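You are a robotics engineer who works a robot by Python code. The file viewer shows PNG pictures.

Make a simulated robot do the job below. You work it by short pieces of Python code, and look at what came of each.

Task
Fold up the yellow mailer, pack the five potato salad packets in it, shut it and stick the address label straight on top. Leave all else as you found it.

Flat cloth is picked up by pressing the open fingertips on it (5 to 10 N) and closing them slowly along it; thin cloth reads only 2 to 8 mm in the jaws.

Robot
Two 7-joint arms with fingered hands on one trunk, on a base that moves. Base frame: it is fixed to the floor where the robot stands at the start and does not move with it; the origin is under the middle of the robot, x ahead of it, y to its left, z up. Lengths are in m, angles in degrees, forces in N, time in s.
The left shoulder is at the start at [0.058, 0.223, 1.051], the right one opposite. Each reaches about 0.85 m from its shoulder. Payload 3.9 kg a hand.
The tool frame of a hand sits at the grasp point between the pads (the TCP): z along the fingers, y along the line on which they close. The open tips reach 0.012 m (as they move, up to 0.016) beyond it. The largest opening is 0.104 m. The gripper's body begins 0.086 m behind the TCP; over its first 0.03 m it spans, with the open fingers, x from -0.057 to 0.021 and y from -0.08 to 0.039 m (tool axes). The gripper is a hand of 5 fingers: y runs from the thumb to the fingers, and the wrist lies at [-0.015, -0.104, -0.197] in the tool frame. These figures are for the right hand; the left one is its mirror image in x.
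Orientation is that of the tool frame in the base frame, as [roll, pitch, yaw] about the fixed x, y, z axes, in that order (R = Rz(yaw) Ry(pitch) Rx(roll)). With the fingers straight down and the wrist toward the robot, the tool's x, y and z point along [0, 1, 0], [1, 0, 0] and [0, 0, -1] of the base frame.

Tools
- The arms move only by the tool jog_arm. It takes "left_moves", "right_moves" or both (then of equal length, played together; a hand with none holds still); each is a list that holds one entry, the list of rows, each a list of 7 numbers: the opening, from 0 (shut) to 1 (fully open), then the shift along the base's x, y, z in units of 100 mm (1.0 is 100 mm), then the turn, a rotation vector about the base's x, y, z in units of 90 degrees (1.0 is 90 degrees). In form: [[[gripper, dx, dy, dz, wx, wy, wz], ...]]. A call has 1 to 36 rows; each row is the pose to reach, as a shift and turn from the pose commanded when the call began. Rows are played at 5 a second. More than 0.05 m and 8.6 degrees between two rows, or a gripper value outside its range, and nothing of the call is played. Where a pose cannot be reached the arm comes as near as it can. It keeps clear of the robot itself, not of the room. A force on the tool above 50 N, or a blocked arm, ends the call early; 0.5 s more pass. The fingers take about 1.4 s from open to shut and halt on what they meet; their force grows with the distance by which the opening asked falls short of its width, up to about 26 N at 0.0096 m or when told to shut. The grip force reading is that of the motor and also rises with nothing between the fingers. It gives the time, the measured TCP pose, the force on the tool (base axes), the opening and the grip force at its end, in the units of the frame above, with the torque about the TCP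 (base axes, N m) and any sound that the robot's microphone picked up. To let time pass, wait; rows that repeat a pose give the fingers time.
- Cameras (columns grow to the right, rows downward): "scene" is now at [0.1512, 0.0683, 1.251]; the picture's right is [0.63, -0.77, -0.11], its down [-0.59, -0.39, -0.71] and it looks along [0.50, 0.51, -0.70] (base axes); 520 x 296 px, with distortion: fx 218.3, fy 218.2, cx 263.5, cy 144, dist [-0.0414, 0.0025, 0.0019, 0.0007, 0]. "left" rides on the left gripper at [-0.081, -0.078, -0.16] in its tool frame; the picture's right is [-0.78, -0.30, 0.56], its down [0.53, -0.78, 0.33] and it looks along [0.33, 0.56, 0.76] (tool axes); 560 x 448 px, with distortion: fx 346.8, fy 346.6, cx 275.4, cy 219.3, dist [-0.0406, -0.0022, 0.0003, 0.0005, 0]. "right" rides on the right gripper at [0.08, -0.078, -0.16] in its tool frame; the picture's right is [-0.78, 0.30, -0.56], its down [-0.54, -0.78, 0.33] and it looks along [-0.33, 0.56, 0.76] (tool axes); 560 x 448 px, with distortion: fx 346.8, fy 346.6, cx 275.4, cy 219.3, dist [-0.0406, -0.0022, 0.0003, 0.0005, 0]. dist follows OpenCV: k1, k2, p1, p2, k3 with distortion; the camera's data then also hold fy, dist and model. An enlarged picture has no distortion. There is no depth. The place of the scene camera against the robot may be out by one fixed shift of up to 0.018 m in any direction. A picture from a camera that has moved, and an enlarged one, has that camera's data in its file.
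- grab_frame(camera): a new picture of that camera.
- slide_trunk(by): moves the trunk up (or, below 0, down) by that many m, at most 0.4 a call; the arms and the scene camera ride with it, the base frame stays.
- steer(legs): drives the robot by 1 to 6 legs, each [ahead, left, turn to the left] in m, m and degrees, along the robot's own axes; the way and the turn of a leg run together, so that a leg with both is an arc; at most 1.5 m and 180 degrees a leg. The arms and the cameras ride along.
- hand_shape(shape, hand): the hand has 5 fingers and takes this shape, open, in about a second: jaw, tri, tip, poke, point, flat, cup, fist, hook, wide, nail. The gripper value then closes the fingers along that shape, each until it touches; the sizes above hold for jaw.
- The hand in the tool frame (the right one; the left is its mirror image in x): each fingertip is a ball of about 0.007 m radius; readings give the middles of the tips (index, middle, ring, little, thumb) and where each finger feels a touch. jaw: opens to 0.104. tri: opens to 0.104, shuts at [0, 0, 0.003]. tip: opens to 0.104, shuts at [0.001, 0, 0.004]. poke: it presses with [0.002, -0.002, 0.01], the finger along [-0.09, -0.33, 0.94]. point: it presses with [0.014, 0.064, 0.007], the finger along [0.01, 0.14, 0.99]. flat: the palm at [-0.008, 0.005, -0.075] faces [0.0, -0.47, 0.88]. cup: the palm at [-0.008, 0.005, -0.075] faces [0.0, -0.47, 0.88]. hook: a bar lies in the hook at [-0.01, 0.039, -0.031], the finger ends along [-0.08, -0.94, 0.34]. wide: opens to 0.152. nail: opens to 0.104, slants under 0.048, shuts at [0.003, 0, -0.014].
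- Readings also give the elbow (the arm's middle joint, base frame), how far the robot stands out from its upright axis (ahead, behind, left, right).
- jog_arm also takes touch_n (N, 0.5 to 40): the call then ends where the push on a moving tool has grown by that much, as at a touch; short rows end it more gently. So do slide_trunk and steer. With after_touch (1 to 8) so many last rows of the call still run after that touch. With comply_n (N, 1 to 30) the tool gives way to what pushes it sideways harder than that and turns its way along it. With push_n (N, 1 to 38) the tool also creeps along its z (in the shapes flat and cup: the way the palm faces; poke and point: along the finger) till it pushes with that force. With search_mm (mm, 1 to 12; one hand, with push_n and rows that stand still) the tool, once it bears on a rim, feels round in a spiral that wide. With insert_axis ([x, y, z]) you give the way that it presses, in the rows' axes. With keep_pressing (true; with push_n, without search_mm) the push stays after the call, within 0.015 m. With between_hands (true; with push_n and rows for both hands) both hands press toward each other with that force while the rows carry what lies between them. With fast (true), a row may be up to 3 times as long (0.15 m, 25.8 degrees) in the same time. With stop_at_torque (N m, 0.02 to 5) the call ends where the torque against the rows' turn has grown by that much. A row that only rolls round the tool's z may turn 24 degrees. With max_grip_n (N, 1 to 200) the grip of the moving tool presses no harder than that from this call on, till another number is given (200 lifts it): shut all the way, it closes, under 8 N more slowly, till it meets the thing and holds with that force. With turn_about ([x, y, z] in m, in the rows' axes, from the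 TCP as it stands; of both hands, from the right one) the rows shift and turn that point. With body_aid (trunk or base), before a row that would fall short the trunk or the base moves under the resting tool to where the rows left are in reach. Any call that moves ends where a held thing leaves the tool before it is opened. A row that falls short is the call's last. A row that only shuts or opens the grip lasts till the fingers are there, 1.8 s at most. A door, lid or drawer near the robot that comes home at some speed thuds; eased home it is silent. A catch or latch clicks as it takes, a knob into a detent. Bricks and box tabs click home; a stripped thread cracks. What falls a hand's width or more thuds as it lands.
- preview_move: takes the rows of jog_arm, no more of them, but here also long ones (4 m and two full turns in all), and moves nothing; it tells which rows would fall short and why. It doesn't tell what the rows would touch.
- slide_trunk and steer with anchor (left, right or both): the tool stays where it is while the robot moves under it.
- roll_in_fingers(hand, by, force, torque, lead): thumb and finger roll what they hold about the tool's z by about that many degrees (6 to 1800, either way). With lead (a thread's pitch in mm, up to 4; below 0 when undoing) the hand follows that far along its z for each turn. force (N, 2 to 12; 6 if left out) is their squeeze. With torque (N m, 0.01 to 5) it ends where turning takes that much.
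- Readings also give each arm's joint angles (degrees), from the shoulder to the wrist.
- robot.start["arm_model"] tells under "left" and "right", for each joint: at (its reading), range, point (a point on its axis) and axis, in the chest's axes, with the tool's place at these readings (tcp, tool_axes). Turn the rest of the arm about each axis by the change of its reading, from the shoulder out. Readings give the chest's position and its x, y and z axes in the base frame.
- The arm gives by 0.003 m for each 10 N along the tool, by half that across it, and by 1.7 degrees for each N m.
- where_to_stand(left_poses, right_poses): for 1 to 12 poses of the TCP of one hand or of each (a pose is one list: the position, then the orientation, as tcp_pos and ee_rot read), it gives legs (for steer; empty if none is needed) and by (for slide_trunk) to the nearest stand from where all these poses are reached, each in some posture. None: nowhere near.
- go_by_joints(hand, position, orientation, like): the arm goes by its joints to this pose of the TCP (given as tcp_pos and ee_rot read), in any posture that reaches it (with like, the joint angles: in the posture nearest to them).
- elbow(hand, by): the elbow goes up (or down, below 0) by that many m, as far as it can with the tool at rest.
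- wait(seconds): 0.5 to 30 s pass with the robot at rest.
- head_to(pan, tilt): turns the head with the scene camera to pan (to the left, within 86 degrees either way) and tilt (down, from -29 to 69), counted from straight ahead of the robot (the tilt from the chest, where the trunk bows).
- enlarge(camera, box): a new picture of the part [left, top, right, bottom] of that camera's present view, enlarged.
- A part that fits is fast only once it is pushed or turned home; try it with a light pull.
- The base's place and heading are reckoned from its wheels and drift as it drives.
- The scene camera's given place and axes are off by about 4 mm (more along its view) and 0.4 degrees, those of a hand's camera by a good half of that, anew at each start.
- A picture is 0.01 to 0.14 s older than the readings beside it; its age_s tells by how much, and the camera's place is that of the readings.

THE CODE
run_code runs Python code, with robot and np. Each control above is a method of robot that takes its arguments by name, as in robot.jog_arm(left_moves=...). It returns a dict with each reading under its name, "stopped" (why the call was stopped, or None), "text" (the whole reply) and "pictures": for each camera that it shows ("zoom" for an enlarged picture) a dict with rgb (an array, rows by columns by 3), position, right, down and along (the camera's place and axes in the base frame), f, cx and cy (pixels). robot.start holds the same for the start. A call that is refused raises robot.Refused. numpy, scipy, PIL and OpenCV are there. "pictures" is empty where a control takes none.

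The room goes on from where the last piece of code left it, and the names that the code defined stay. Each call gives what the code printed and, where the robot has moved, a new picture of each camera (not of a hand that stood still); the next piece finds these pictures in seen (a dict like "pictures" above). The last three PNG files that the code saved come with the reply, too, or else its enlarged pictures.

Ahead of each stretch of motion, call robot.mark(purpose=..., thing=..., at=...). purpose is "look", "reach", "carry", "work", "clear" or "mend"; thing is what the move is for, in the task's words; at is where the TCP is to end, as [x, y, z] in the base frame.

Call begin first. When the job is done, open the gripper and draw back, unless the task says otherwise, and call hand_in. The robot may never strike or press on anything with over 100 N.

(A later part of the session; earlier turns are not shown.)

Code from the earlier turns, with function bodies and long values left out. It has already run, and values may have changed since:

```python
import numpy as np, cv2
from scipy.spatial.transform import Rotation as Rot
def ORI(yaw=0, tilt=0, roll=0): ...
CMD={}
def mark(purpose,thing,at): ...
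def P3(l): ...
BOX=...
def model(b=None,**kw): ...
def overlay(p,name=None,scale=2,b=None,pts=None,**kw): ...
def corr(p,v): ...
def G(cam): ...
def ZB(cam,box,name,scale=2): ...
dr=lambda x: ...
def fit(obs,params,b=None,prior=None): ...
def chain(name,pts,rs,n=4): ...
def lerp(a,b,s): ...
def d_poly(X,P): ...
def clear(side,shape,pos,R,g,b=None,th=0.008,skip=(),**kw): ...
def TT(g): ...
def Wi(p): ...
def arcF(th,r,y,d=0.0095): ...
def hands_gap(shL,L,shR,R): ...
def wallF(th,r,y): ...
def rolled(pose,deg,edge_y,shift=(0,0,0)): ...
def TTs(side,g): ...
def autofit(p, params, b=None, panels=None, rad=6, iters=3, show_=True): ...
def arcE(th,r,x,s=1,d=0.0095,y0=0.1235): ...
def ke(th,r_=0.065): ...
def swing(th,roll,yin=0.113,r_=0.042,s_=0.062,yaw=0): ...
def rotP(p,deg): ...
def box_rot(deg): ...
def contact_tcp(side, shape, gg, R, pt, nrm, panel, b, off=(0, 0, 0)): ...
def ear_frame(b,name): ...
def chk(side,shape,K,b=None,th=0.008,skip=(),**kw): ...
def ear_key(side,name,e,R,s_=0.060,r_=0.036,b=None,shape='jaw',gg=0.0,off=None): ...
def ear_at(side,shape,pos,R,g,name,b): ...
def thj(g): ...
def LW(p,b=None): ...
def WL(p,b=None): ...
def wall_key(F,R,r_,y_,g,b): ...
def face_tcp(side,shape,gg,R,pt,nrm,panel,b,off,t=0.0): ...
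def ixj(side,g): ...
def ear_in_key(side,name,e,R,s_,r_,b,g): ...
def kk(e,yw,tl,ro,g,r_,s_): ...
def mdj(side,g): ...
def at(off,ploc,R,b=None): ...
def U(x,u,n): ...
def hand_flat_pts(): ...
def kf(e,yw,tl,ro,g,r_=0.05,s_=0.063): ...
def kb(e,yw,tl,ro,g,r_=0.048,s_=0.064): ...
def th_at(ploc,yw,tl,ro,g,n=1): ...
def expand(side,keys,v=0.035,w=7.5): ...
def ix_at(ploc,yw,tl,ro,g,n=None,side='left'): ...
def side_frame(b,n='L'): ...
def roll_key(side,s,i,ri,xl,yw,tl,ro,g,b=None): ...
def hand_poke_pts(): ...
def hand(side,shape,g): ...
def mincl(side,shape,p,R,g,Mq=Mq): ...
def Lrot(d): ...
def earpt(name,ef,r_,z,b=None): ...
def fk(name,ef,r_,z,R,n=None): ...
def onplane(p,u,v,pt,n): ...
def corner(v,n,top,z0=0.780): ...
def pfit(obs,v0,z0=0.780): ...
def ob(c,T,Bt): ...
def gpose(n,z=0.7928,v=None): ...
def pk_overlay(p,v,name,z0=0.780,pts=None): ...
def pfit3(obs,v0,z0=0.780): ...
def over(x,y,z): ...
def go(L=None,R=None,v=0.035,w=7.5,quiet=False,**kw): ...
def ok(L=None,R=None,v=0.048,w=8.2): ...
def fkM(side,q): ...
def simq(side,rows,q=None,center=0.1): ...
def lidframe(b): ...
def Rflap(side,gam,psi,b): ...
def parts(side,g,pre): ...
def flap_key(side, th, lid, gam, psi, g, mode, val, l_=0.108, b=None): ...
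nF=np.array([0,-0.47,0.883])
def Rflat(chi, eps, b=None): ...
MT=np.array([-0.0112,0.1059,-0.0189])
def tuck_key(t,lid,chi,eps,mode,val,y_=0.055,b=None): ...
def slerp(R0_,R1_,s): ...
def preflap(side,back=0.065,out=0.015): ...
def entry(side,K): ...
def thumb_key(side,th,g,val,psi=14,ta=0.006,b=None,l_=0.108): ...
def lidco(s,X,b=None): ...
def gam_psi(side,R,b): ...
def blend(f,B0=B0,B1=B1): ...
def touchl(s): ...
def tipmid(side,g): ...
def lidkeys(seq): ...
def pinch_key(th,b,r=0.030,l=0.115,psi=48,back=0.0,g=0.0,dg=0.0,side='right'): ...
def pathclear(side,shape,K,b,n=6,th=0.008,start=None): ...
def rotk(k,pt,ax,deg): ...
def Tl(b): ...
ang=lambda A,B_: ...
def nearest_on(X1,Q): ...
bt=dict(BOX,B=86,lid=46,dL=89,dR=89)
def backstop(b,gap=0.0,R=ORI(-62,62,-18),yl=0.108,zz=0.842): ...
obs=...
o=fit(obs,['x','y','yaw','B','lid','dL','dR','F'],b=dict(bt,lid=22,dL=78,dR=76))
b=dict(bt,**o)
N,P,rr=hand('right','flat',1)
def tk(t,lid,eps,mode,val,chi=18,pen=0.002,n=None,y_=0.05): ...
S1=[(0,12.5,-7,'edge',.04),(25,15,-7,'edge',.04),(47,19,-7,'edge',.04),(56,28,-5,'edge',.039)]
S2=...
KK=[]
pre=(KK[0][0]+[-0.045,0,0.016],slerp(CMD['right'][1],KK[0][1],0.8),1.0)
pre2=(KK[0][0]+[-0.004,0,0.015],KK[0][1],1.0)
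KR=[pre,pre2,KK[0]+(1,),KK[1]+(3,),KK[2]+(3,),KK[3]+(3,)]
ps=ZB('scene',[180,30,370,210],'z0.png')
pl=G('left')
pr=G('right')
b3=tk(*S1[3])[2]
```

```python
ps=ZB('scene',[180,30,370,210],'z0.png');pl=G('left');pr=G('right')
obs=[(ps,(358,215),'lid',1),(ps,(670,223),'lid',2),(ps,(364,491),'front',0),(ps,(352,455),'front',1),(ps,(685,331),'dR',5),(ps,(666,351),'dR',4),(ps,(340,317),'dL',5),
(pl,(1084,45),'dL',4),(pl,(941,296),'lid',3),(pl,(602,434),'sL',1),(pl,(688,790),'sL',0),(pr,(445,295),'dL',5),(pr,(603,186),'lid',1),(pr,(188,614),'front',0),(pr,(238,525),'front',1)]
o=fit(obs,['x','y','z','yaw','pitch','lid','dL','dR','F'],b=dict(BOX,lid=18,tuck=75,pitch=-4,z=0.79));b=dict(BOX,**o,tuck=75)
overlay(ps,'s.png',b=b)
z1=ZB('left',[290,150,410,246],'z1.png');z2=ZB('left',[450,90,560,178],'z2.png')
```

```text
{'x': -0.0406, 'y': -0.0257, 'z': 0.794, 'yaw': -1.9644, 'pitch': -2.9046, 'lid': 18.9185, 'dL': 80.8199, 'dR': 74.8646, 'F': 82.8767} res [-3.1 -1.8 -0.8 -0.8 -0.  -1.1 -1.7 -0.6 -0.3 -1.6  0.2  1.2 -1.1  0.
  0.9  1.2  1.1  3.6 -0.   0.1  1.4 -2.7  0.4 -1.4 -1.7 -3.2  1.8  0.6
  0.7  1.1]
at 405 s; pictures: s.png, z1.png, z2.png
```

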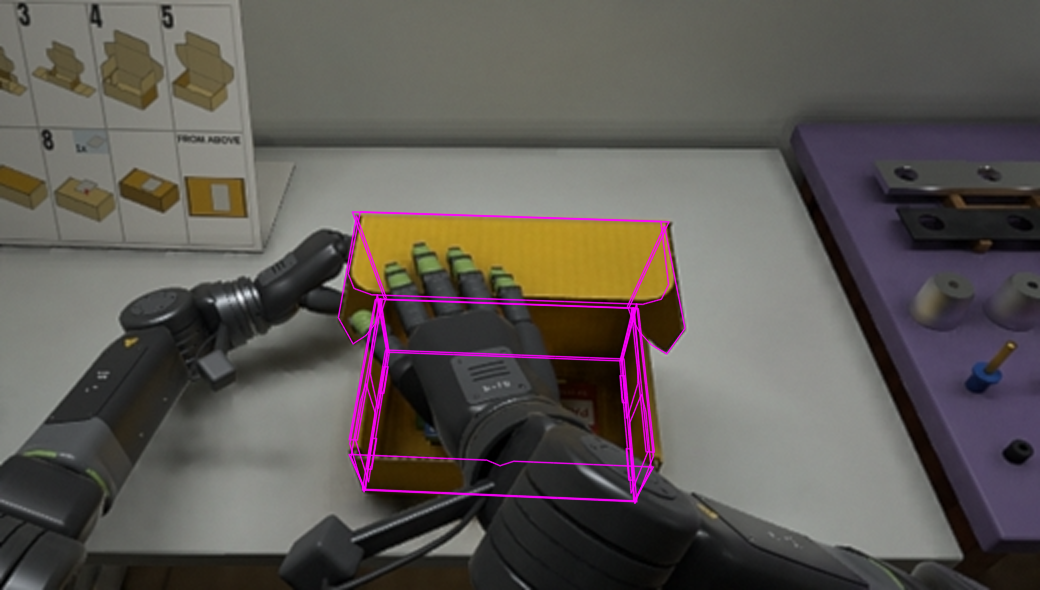

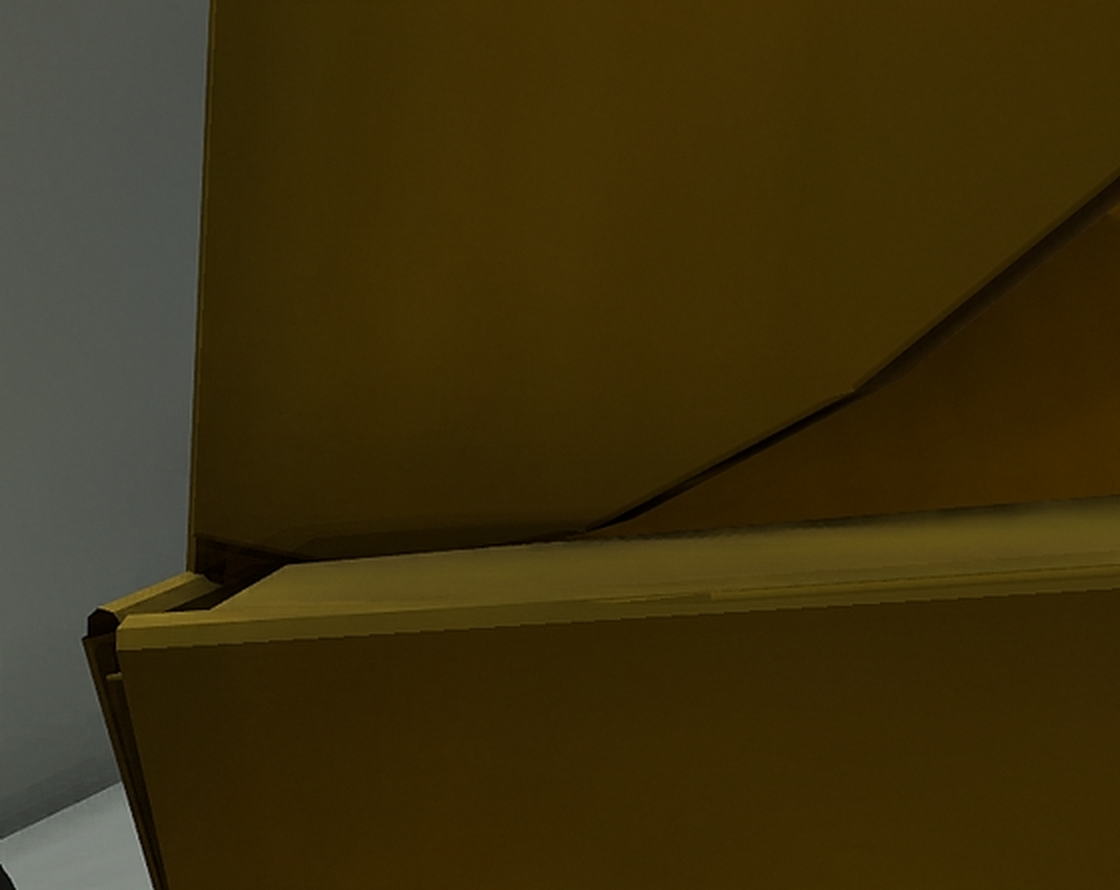

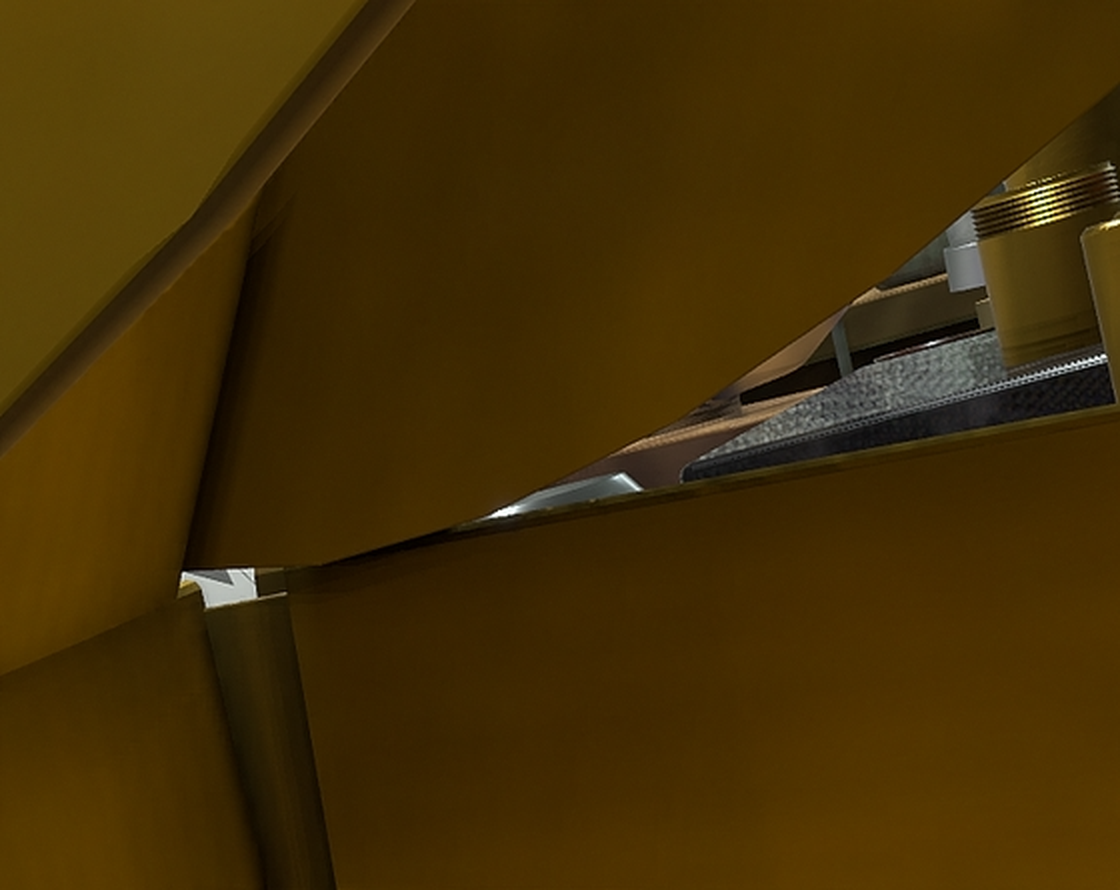

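```python
BOX.update(x=-0.035,y=-0.027,yaw=-1.8,z=0.783,pitch=0.0,B=90,lid=17,tuck=73,dL=78,dR=75,F=85)
def tuckpt(b,r_,y_,up=0.0):
    o_,a,ey,c=lidframe(b);tt=np.radians(b['tuck']);dd=c*np.cos(tt)+a*np.sin(tt);nn=-a*np.cos(tt)+c*np.sin(tt)
    return o_+c*0.161+ey*y_+dd*r_+nn*(0.003+up)
RT=ORI(-68,18,0)
PH=tuckpt(BOX,0.028,0.088,0.035);LH=(PH,RT,0.0);print(PH)
cl_=CMD['left'];cr_=CMD['right']
KL=[(cl_[0]+[0.006,0.04,0.035],slerp(cl_[1],RT,0.1),0.0),(np.array([0.055,0.135,0.97]),slerp(cl_[1],RT,0.5),0.0),(np.array([0.02,0.115,1.058]),slerp(cl_[1],RT,0.9),0.0),LH]
R1=(cr_[0]+[0.022,0,0.003],cr_[1],1.0)
KR=[(cr_[0]+[0.011,0,0.0015],cr_[1],1.0,2),R1+(3,),R1,R1]
print(pathclear('left','jaw',KL,BOX,th=0.02))
for l in KL:print(hands_gap('jaw',l,'flat',R1))
Lc=(tuckpt(BOX,0.028,0.088,0.01),RT,0.0);print(hands_gap('jaw',Lc,'flat',R1),clear('left','jaw',*Lc),(Lc[0]+RT@[.015,-.104,-.197]).round(3))
print(ok(KL,KR))
```

```text
[-0.02694477  0.0607903   1.05522651]
{'back': ('th1', 13, 0, np.float64(0.17)), 'eBL': ('th1', 13, 0, np.float64(0.17)), 'sL': ('th1', 11, 0, np.float64(0.17)), 'tL': ('th1', 19, 0, np.float64(0.17)), 'iL': ('th1', 18, 0, np.float64(0.17))}
('ix2', 'mtip', 172)
('ix1', 'mtip', 126)
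('ixtip', 'ixtip', 89)
('ixtip', 'mtip', 26)
('ixtip', 'mtip', 12) {'lid': ('rtip', 6), 'tuck': ('thtip', 0)} [-0.073  0.215  1.185]
True
at 405 s; pictures: scene
```

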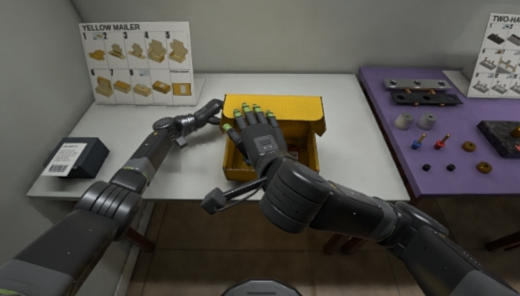

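```python
mark('mend','tuck flap of the mailer',LH[0])
r=go(KL,KR,v=0.04)
ps=ZB('scene',[180,30,370,210],'z0.png');pl=G('left');pr=G('right')
overlay(ps,'s.png');overlay(pl,'l.png');overlay(pr,'r.png')
```

```text
off right [0.0011 0.0009 0.0015] 0.9
t 407.2 stopped None
left M [-0.0271  0.0616  1.0551] [-67.4, 18.1, -0.1] F [ 0.4  0.2 -0.5] open 0.0 grip 25.8 q [75, 38, -55, 94, -86, 62, 160]
   index [-0.032   0.055   1.0523] thumb [-0.026   0.0617  1.0548]
right M [-0.1348  0.0208  0.9646] [17.3, 24.0, 1.3] F [-0.3 -0.4  3.3] open 0.0004 grip 0.2 q [44, 16, -59, 132, 0, -95, 52]
   index [-0.0623  0.054   1.0301] thumb [-0.1138  0.0674  1.032 ]
   touch right [None, [-0.0464, 0.0355, 1.0196], [-0.05, 0.0123, 1.0197], [-0.0669, -0.0169, 1.0218], None]
at 407 s; pictures: scene, right, left, s.png, l.png, r.png
```

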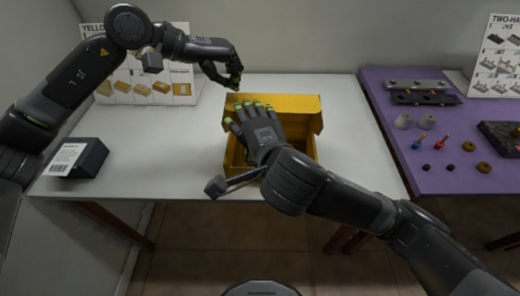

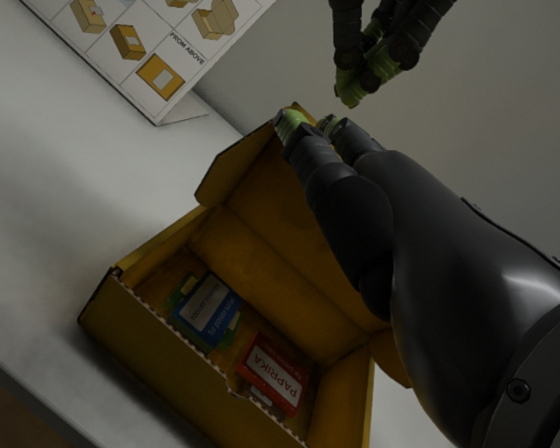

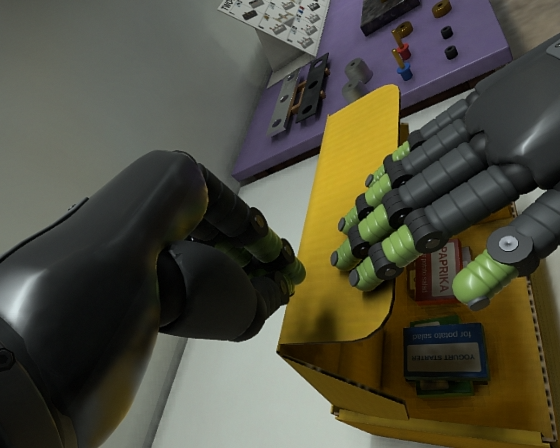

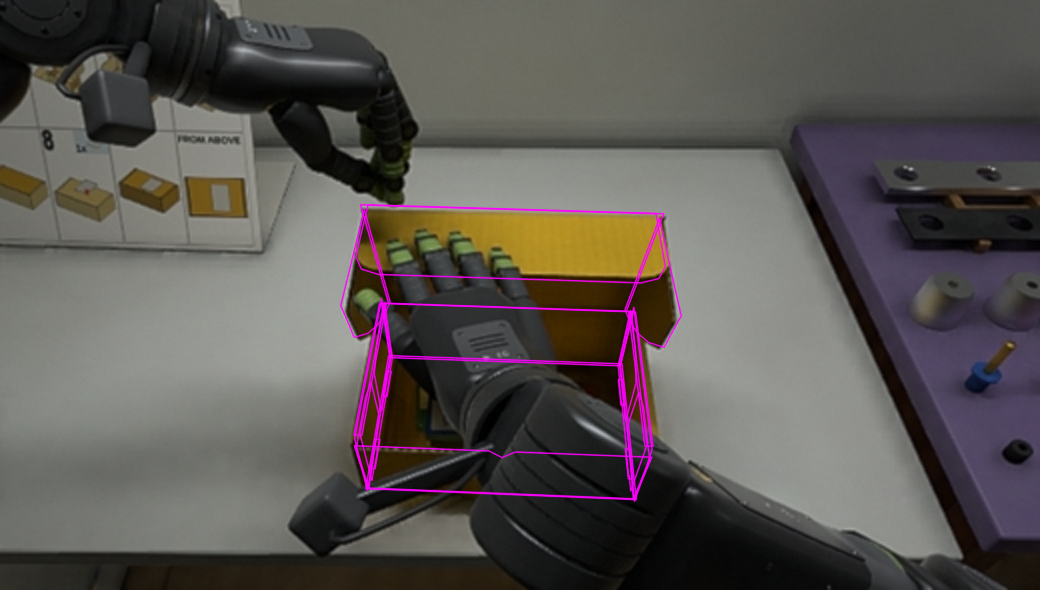

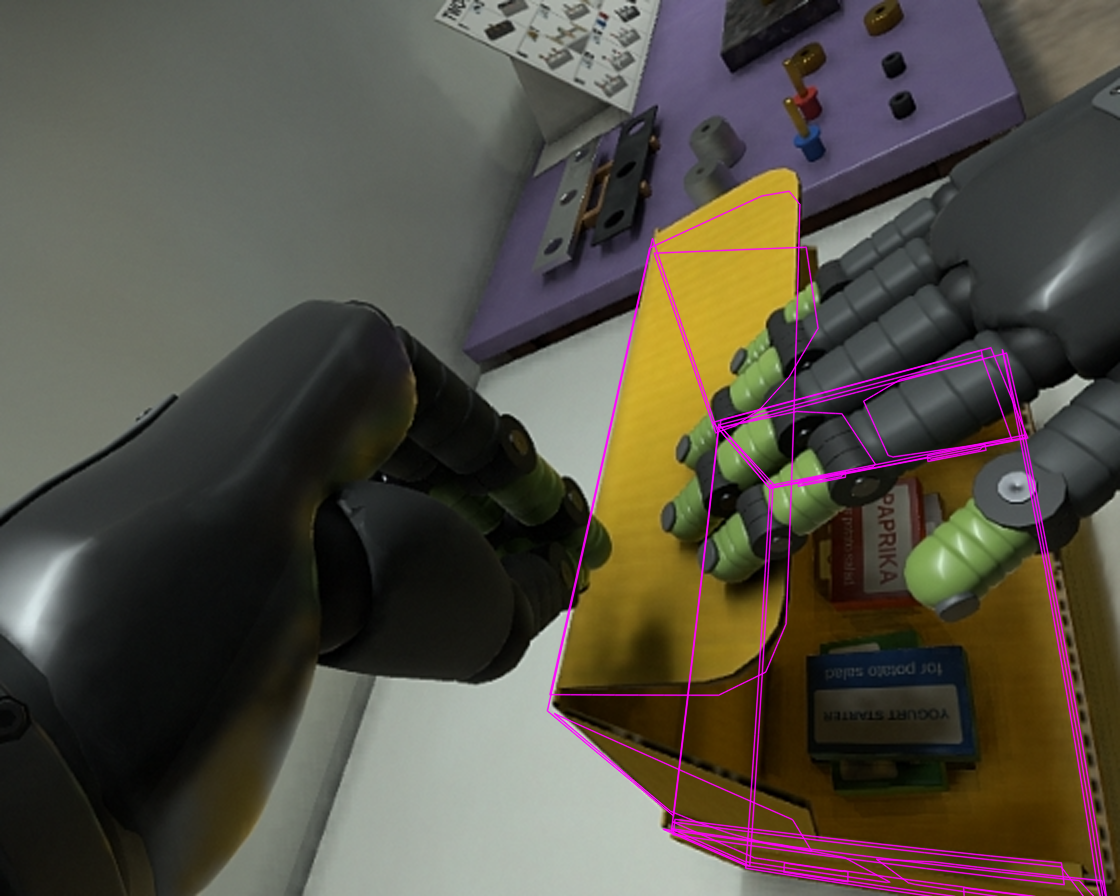

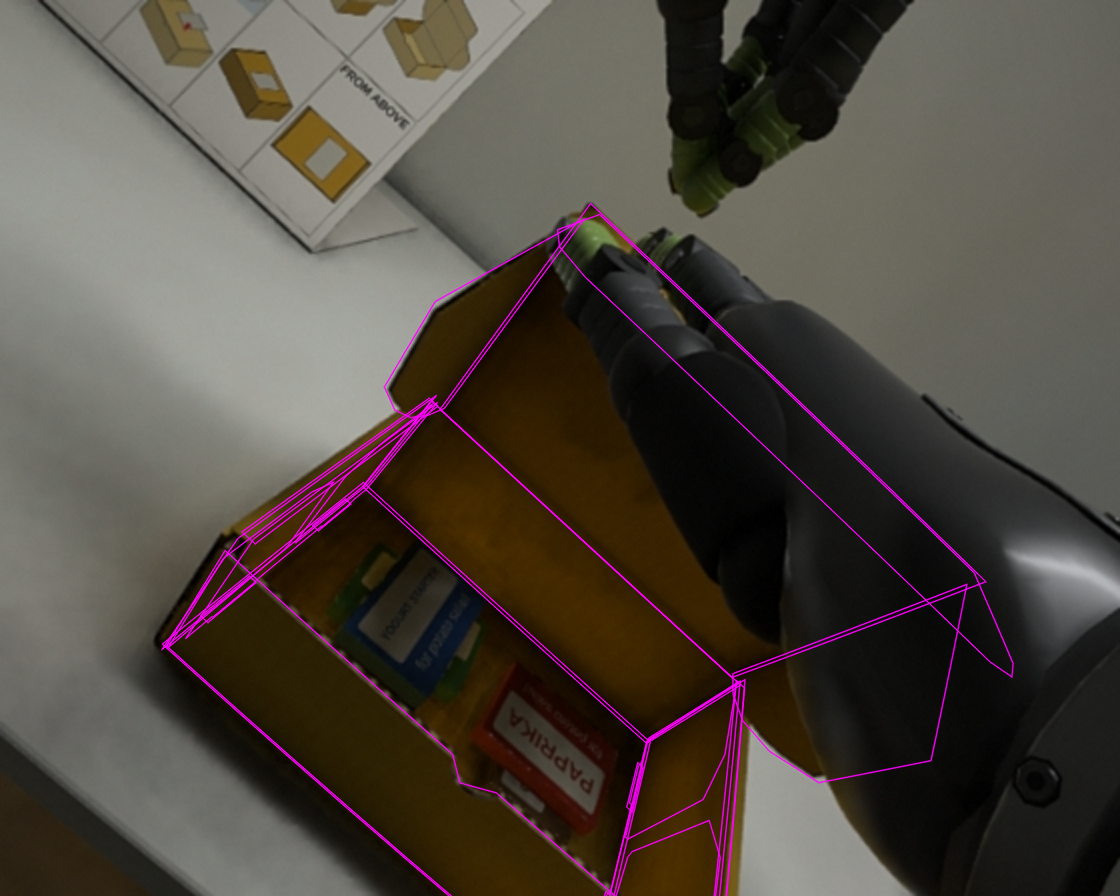

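```python
BOX.update(lid=18,tuck=69.5,dL=81,dR=75,x=-0.0355)
IXF=np.array([0.0108,0.0945,-0.0225])
def nudge_key(th,b,l_=0.10,r_=0.056,chi=55,eps=-5,gap=0.0):
    b=dict(b,dR=th);o_,a,ey,c=lidframe(b);bo=-ey;hinge=o_+bo*0.118;t=np.radians(th);dd=a*np.sin(t)+bo*np.cos(t);nn=-a*np.cos(t)+bo*np.sin(t)
    R=Rflat(chi,eps,b);return (hinge+dd*r_+c*l_+nn*(0.0015+0.007+gap)-R@IXF,R,1.0),b
cr_=CMD['right']
n0,b0=nudge_key(75,BOX,gap=0.012);n1,b1=nudge_key(92,BOX)
def flatpose(tipM,chi,eps):
    R=Rflat(chi,eps);return (np.array(tipM)-R@MT,R,1.0)
A1=(cr_[0]+[0,-0.005,0.022],cr_[1],1.0)
A2=flatpose((-0.04,-0.05,1.05),42,-7);A3=flatpose((-0.035,-0.165,1.04),55,-7);A4=flatpose((-0.012,-0.183,0.985),55,-5)
KR=[A1,A2,A3,A4,n0,n1]
print(pathclear('right','flat',KR[1:5],BOX,th=0.02,start=A1),clear('right','flat',*n1,b=b1,th=0.02))
for k in KR:print(k[0].round(3),(k[0]+k[1]@[-.015,-.104,-.197]).round(3),(k[0]+k[1]@MT).round(3))
Lp=(np.array([-0.031,0.065,1.026]),RT,0.0)
print(hands_gap('jaw',Lp,'flat',tuple(cr_)),hands_gap('jaw',Lp,'flat',A1),hands_gap('jaw',Lp,'flat',A2),clear('left','jaw',*Lp))
print(ok([Lp]+[None]*6,[None]+KR))
```

```text
{'tuck': ('ltip', 18, 0, np.float64(0.17)), 'dR': ('ixtip', 15, 3, np.float64(1.0))} {'dR': ('ixtip', 3)}
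[-0.136  0.015  0.985] [-0.297 -0.053  1.125] [-0.046  0.029  1.044]
[-0.119 -0.096  0.993] [-0.234 -0.227  1.132] [-0.04 -0.05  1.05]
[-0.102 -0.226  0.981] [-0.185 -0.383  1.117] [-0.035 -0.165  1.04 ]
[-0.077 -0.244  0.924] [-0.164 -0.401  1.057] [-0.012 -0.183  0.985]
[-0.078 -0.244  0.882] [-0.165 -0.401  1.015] [-0.012 -0.183  0.943]
[-0.084 -0.216  0.88 ] [-0.171 -0.373  1.013] [-0.019 -0.155  0.941]
('ixtip', 'mtip', 13) ('ix1', 'mtip', 11) ('ix2', 'ixtip', 77) {'lid': ('rtip', 3), 'tuck': ('thtip', -4)}
Traceback (most recent call last):
  File "code209", line 13, in ok
    t=robot.preview_move(**build(L,R,v,w)[1])['text']
                           ~~~~~^^^^^^^^^
  File "code17", line 25, in build
    if L:P['left']=expand('left',L,v,w)
                   ~~~~~~^^^^^^^^^^^^^^
  File "code126", line 3, in expand
    rows=_expand0(side,keys,v,w);out=[];a=list(CMD[side])
  File "code17", line 13, in expand
    b=[a[0] if k[0] is None else np.array(k[0],float),a[1] if (len(k)<2 or k[1] is None) else k[1],a[2] if (len(k)<3 or k[2] is None) else k[2]]
               ~^^^
TypeError: 'NoneType' object is not subscriptable
at 407 s; pictures: none, as the robot has not moved
```

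```python
A1=(cr_[0]+[-0.004,-0.014,0.022],cr_[1],1.0)
KR=[tuple(cr_)+(3,),A1+(2,),A2,A3,A4,n0]
print(hands_gap('jaw',Lp,'flat',A1),ok([Lp+(3,)],KR))
```

```text
('ix1', 'mtip', 21) True
at 407 s; pictures: scene
```

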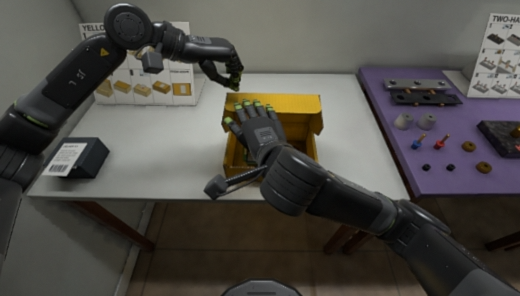

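```python
mark('mend','dust flaps of the mailer',n0[0])
r=go([Lp+(3,)],KR,v=0.042,w=8.2)
ps=ZB('scene',[180,30,370,210],'z0.png');pl=G('left');pr=G('right')
overlay(ps,'s.png');overlay(pl,'l.png');overlay(pr,'r.png')
```

```text
off left [0.0014 0.0004 0.0024] 0.7
t 410.7 stopped None
left M [-0.0296  0.0654  1.0284] [-67.4, 18.4, -0.1] F [0.8 1.5 2.9] open 0.0 grip 25.8 q [72, 39, -55, 95, -86, 59, 159]
   index [-0.0346  0.0587  1.0256] thumb [-0.0286  0.0662  1.0279]
right M [-0.0772 -0.2455  0.8826] [53.4, 25.3, 4.1] F [0.4 0.8 0.5] open 0.0004 grip 0.0 q [22, 58, -23, 101, 103, -47, -45]
   index [-0.0371 -0.1801  0.9457] thumb [-0.086  -0.1988  0.9526]
at 411 s; pictures: scene, right, left, s.png, l.png, r.png
```

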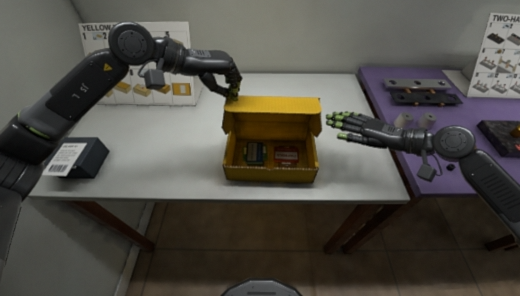

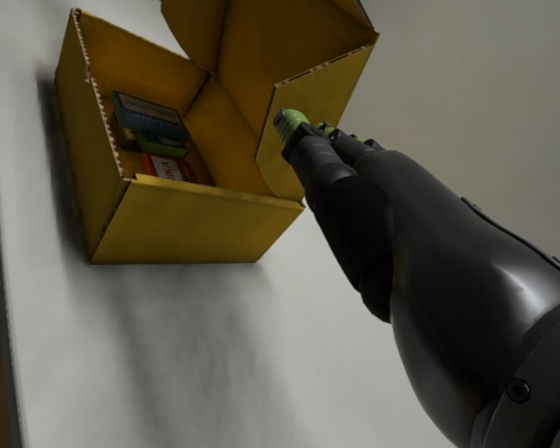

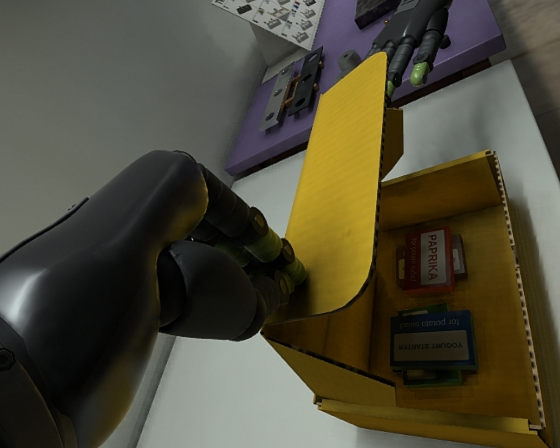

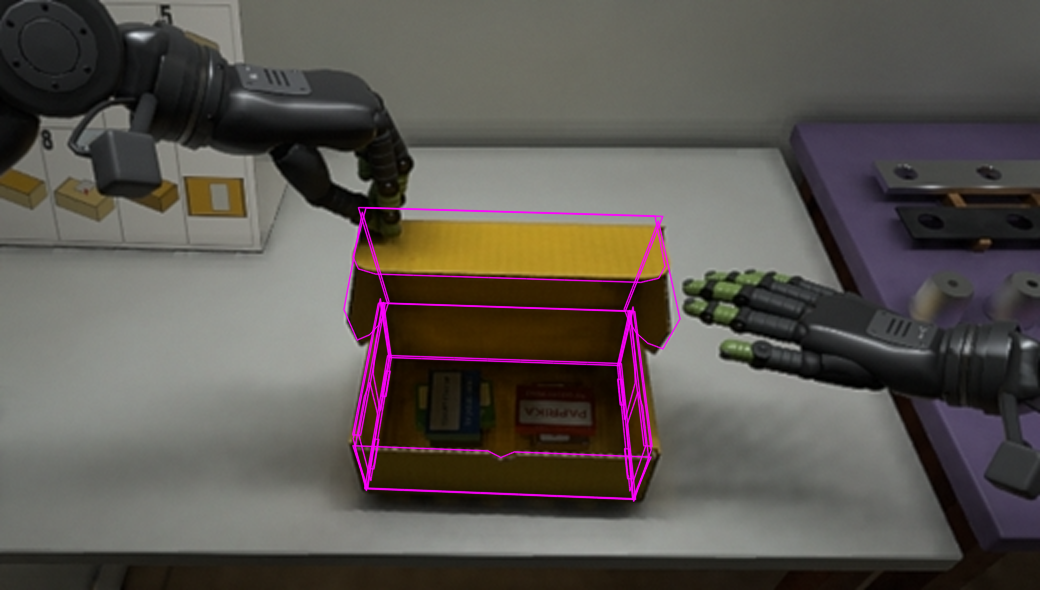

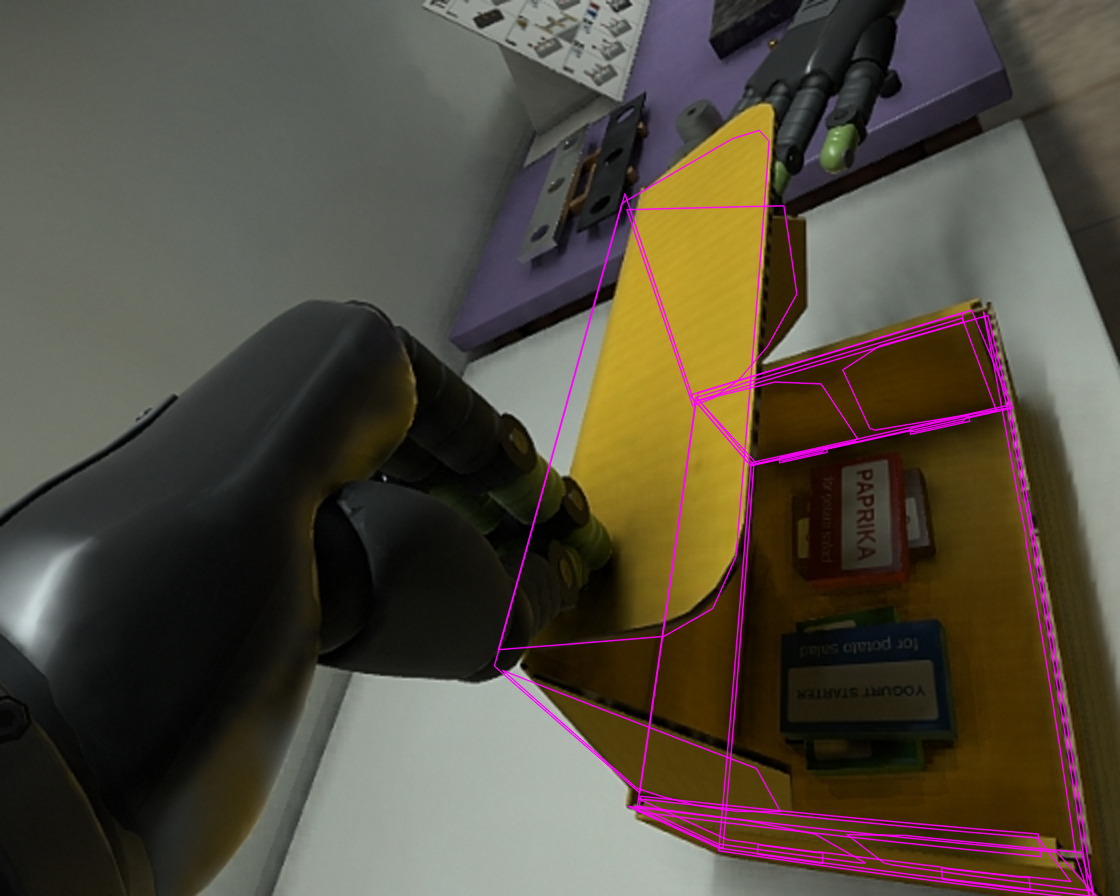

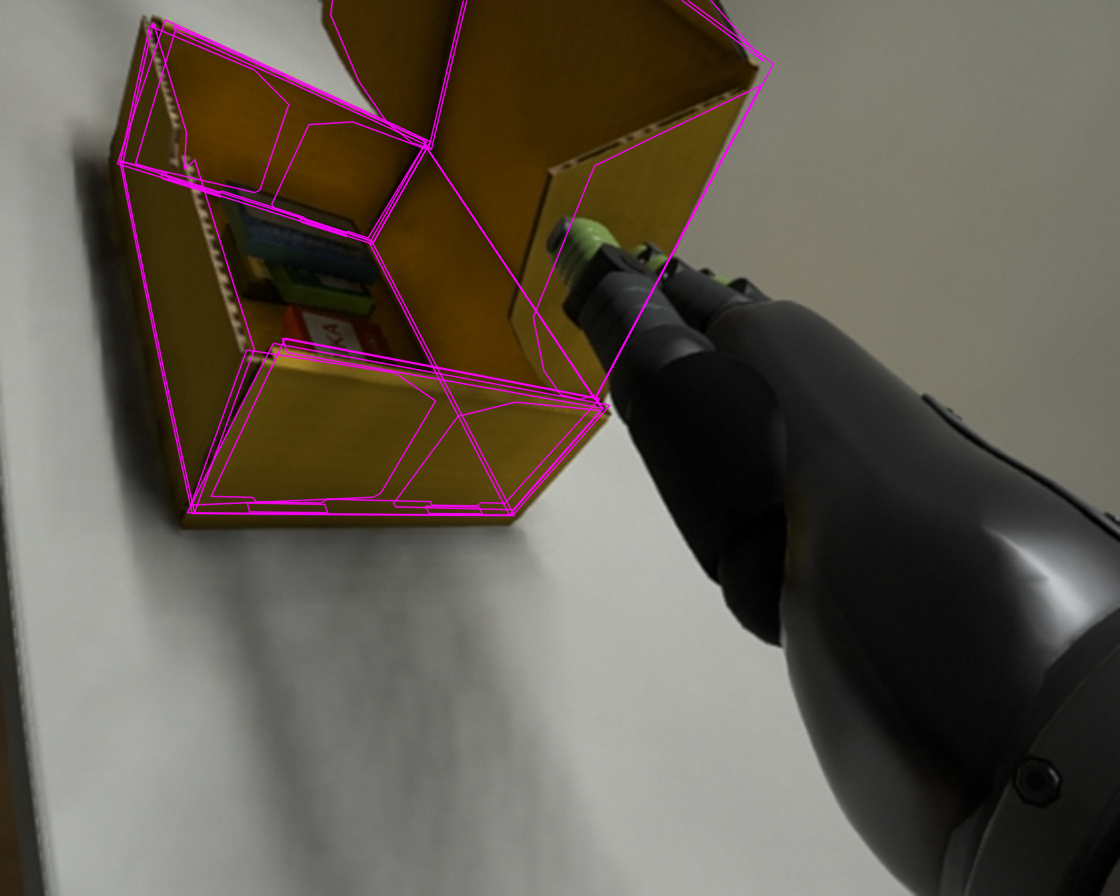

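```python
ps=ZB('scene',[180,30,370,210],'z0.png');pl=G('left');pr=G('right')
obs=[(ps,(664,229),'lid',2),(ps,(671,330),'dR',5),(pl,(523,664),'lid',1),(pl,(790,775),'dL',5),(pl,(805,218),'dR',5),(pl,(805,309),'dR',4),(pl,(638,800),'lid',0),
(pr,(552,171),'dR',5),(pr,(512,318),'dR',4),(pr,(757,68),'lid',2),(pr,(428,148),'lid',0),(pr,(246,352),'front',5),(pr,(147,18),'front',1),(pl,(745,553),'tuck',3)]
o=fit(obs,['x','y','yaw','B','lid','dL','dR','F','tuck'],b=dict(BOX,lid=22,tuck=58,dR=84,dL=84));b=dict(BOX,**o)
overlay(pl,'l.png',b=b);overlay(pr,'r.png',b=b)
z1=ZB('right',[230,140,330,220],'z1.png')
```

```text
{'x': -0.0222, 'y': -0.0266, 'yaw': -1.8139, 'B': 98.5417, 'lid': 12.8345, 'dL': 82.2039, 'dR': 79.4845, 'F': 74.3559, 'tuck': 59.0114} res [-1.4 -1.1 -0.5  0.2 -0.7  4.6 -3.3 -0.5 -2.   1.1  0.3 -0.4  0.1 -2.7
  2.2 -0.9 -0.9 -0.1 -2.7 -2.8  0.1  1.7 -0.6 -0.   0.3  3.1  3.2 -4.2]
at 411 s; pictures: l.png, r.png, z1.png
```

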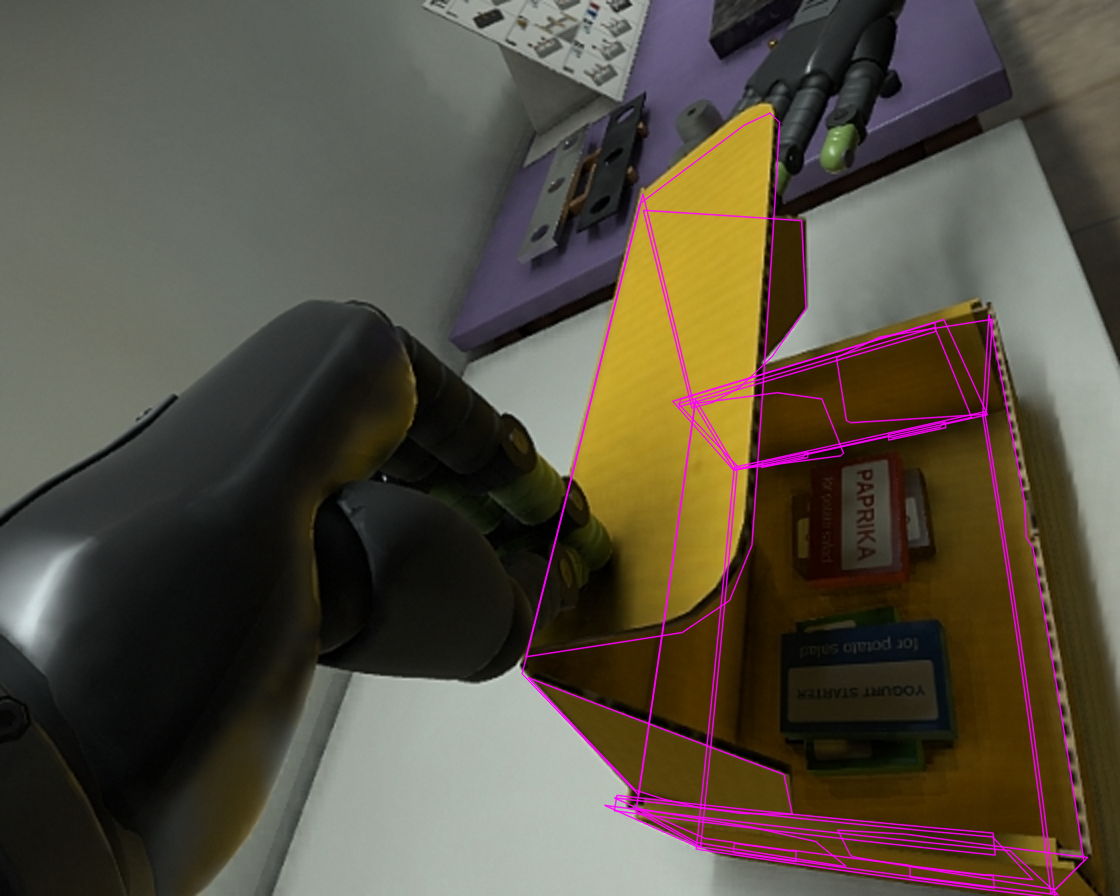

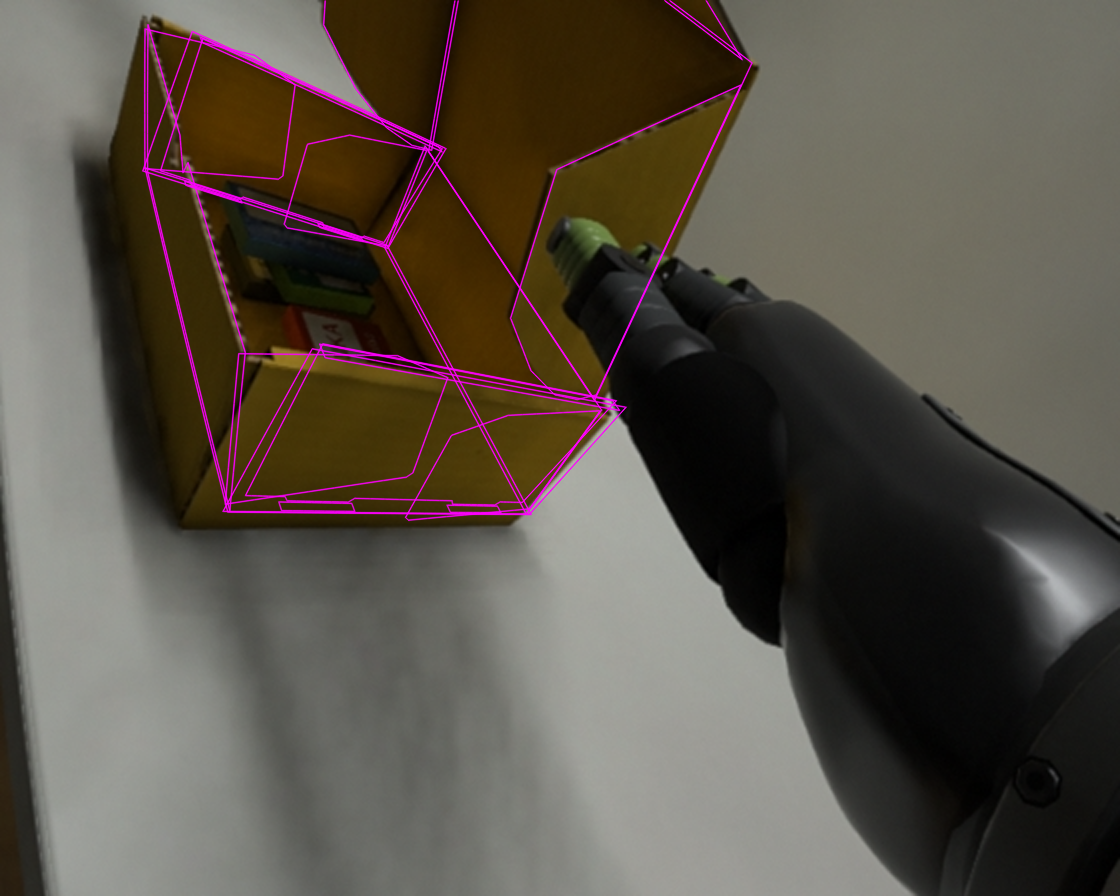

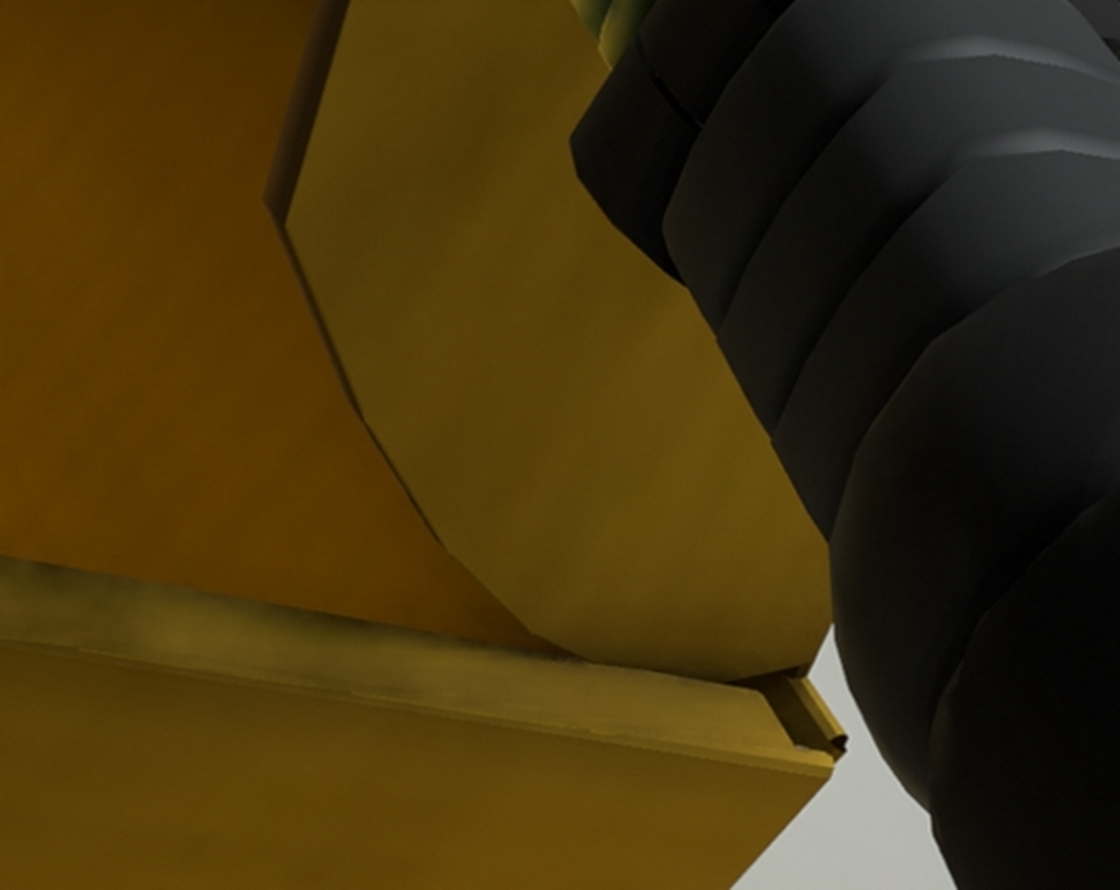

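```python
o=fit(obs,['x','y','yaw','lid','dL','dR','F','tuck'],b=dict(BOX,lid=22,tuck=58,dR=84,dL=84,B=90));BOX.update(o)
o_,a,ey,c=lidframe(BOX);cl_=CMD['left'];pc=cl_[0]+[0,0,-0.008]
def about(pt,deg):
    Q=Rot.from_rotvec(-ey*np.radians(deg)).as_matrix();return o_+Q@(pt-o_)
KL=[(about(pc,d)+[0,0,0.008],cl_[1],0.0,2) for d in(6,12,18)]
print([k[0].round(3) for k in KL]);assert ok(KL,None)
mark('work','lid of the mailer',KL[-1][0])
r=go(KL,None)
ps=ZB('scene',[180,30,370,210],'z0.png');pl=G('left');pr=G('right');b=dict(BOX,lid=BOX['lid']+18,dL=89,dR=89)
overlay(ps,'s.png',b=b);overlay(pl,'l.png',b=b);overlay(pr,'r.png',b=b)
```

```text
{'x': -0.0336, 'y': -0.0265, 'yaw': -1.7717, 'lid': 21.8184, 'dL': 82.018, 'dR': 79.8165, 'F': 82.0249, 'tuck': 58.7285} res [-1.1 -1.2 -0.7  0.1 -0.6  4.  -3.4 -0.6 -2.1  1.3 -0.3 -0.2 -1.1 -3.2
  2.2 -1.  -0.3 -0.3 -2.2 -3.4  0.9  1.4 -0.2 -2.3  0.2  1.   3.9 -5. ]
[array([-0.047,  0.065,  1.017]), array([-0.061,  0.066,  1.006]), array([-0.075,  0.066,  0.994])]
  off left [-0.0007 -0.0004  0.0073] 1.1
t 412.5 stopped None
left M [-0.0756  0.0659  1.0008] [-67.5, 18.6, 0.8] F [-2.5 -2.2  8.9] open 0.0 grip 26.1 q [66, 45, -56, 107, -91, 55, 164]
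   index [-0.0805  0.0593  0.9979] thumb [-0.0741  0.066   1.0002]
   touch left [None, None, [-0.0461, 0.076, 0.9956], None, None]
at 413 s; pictures: scene, left, s.png, l.png, r.png
```

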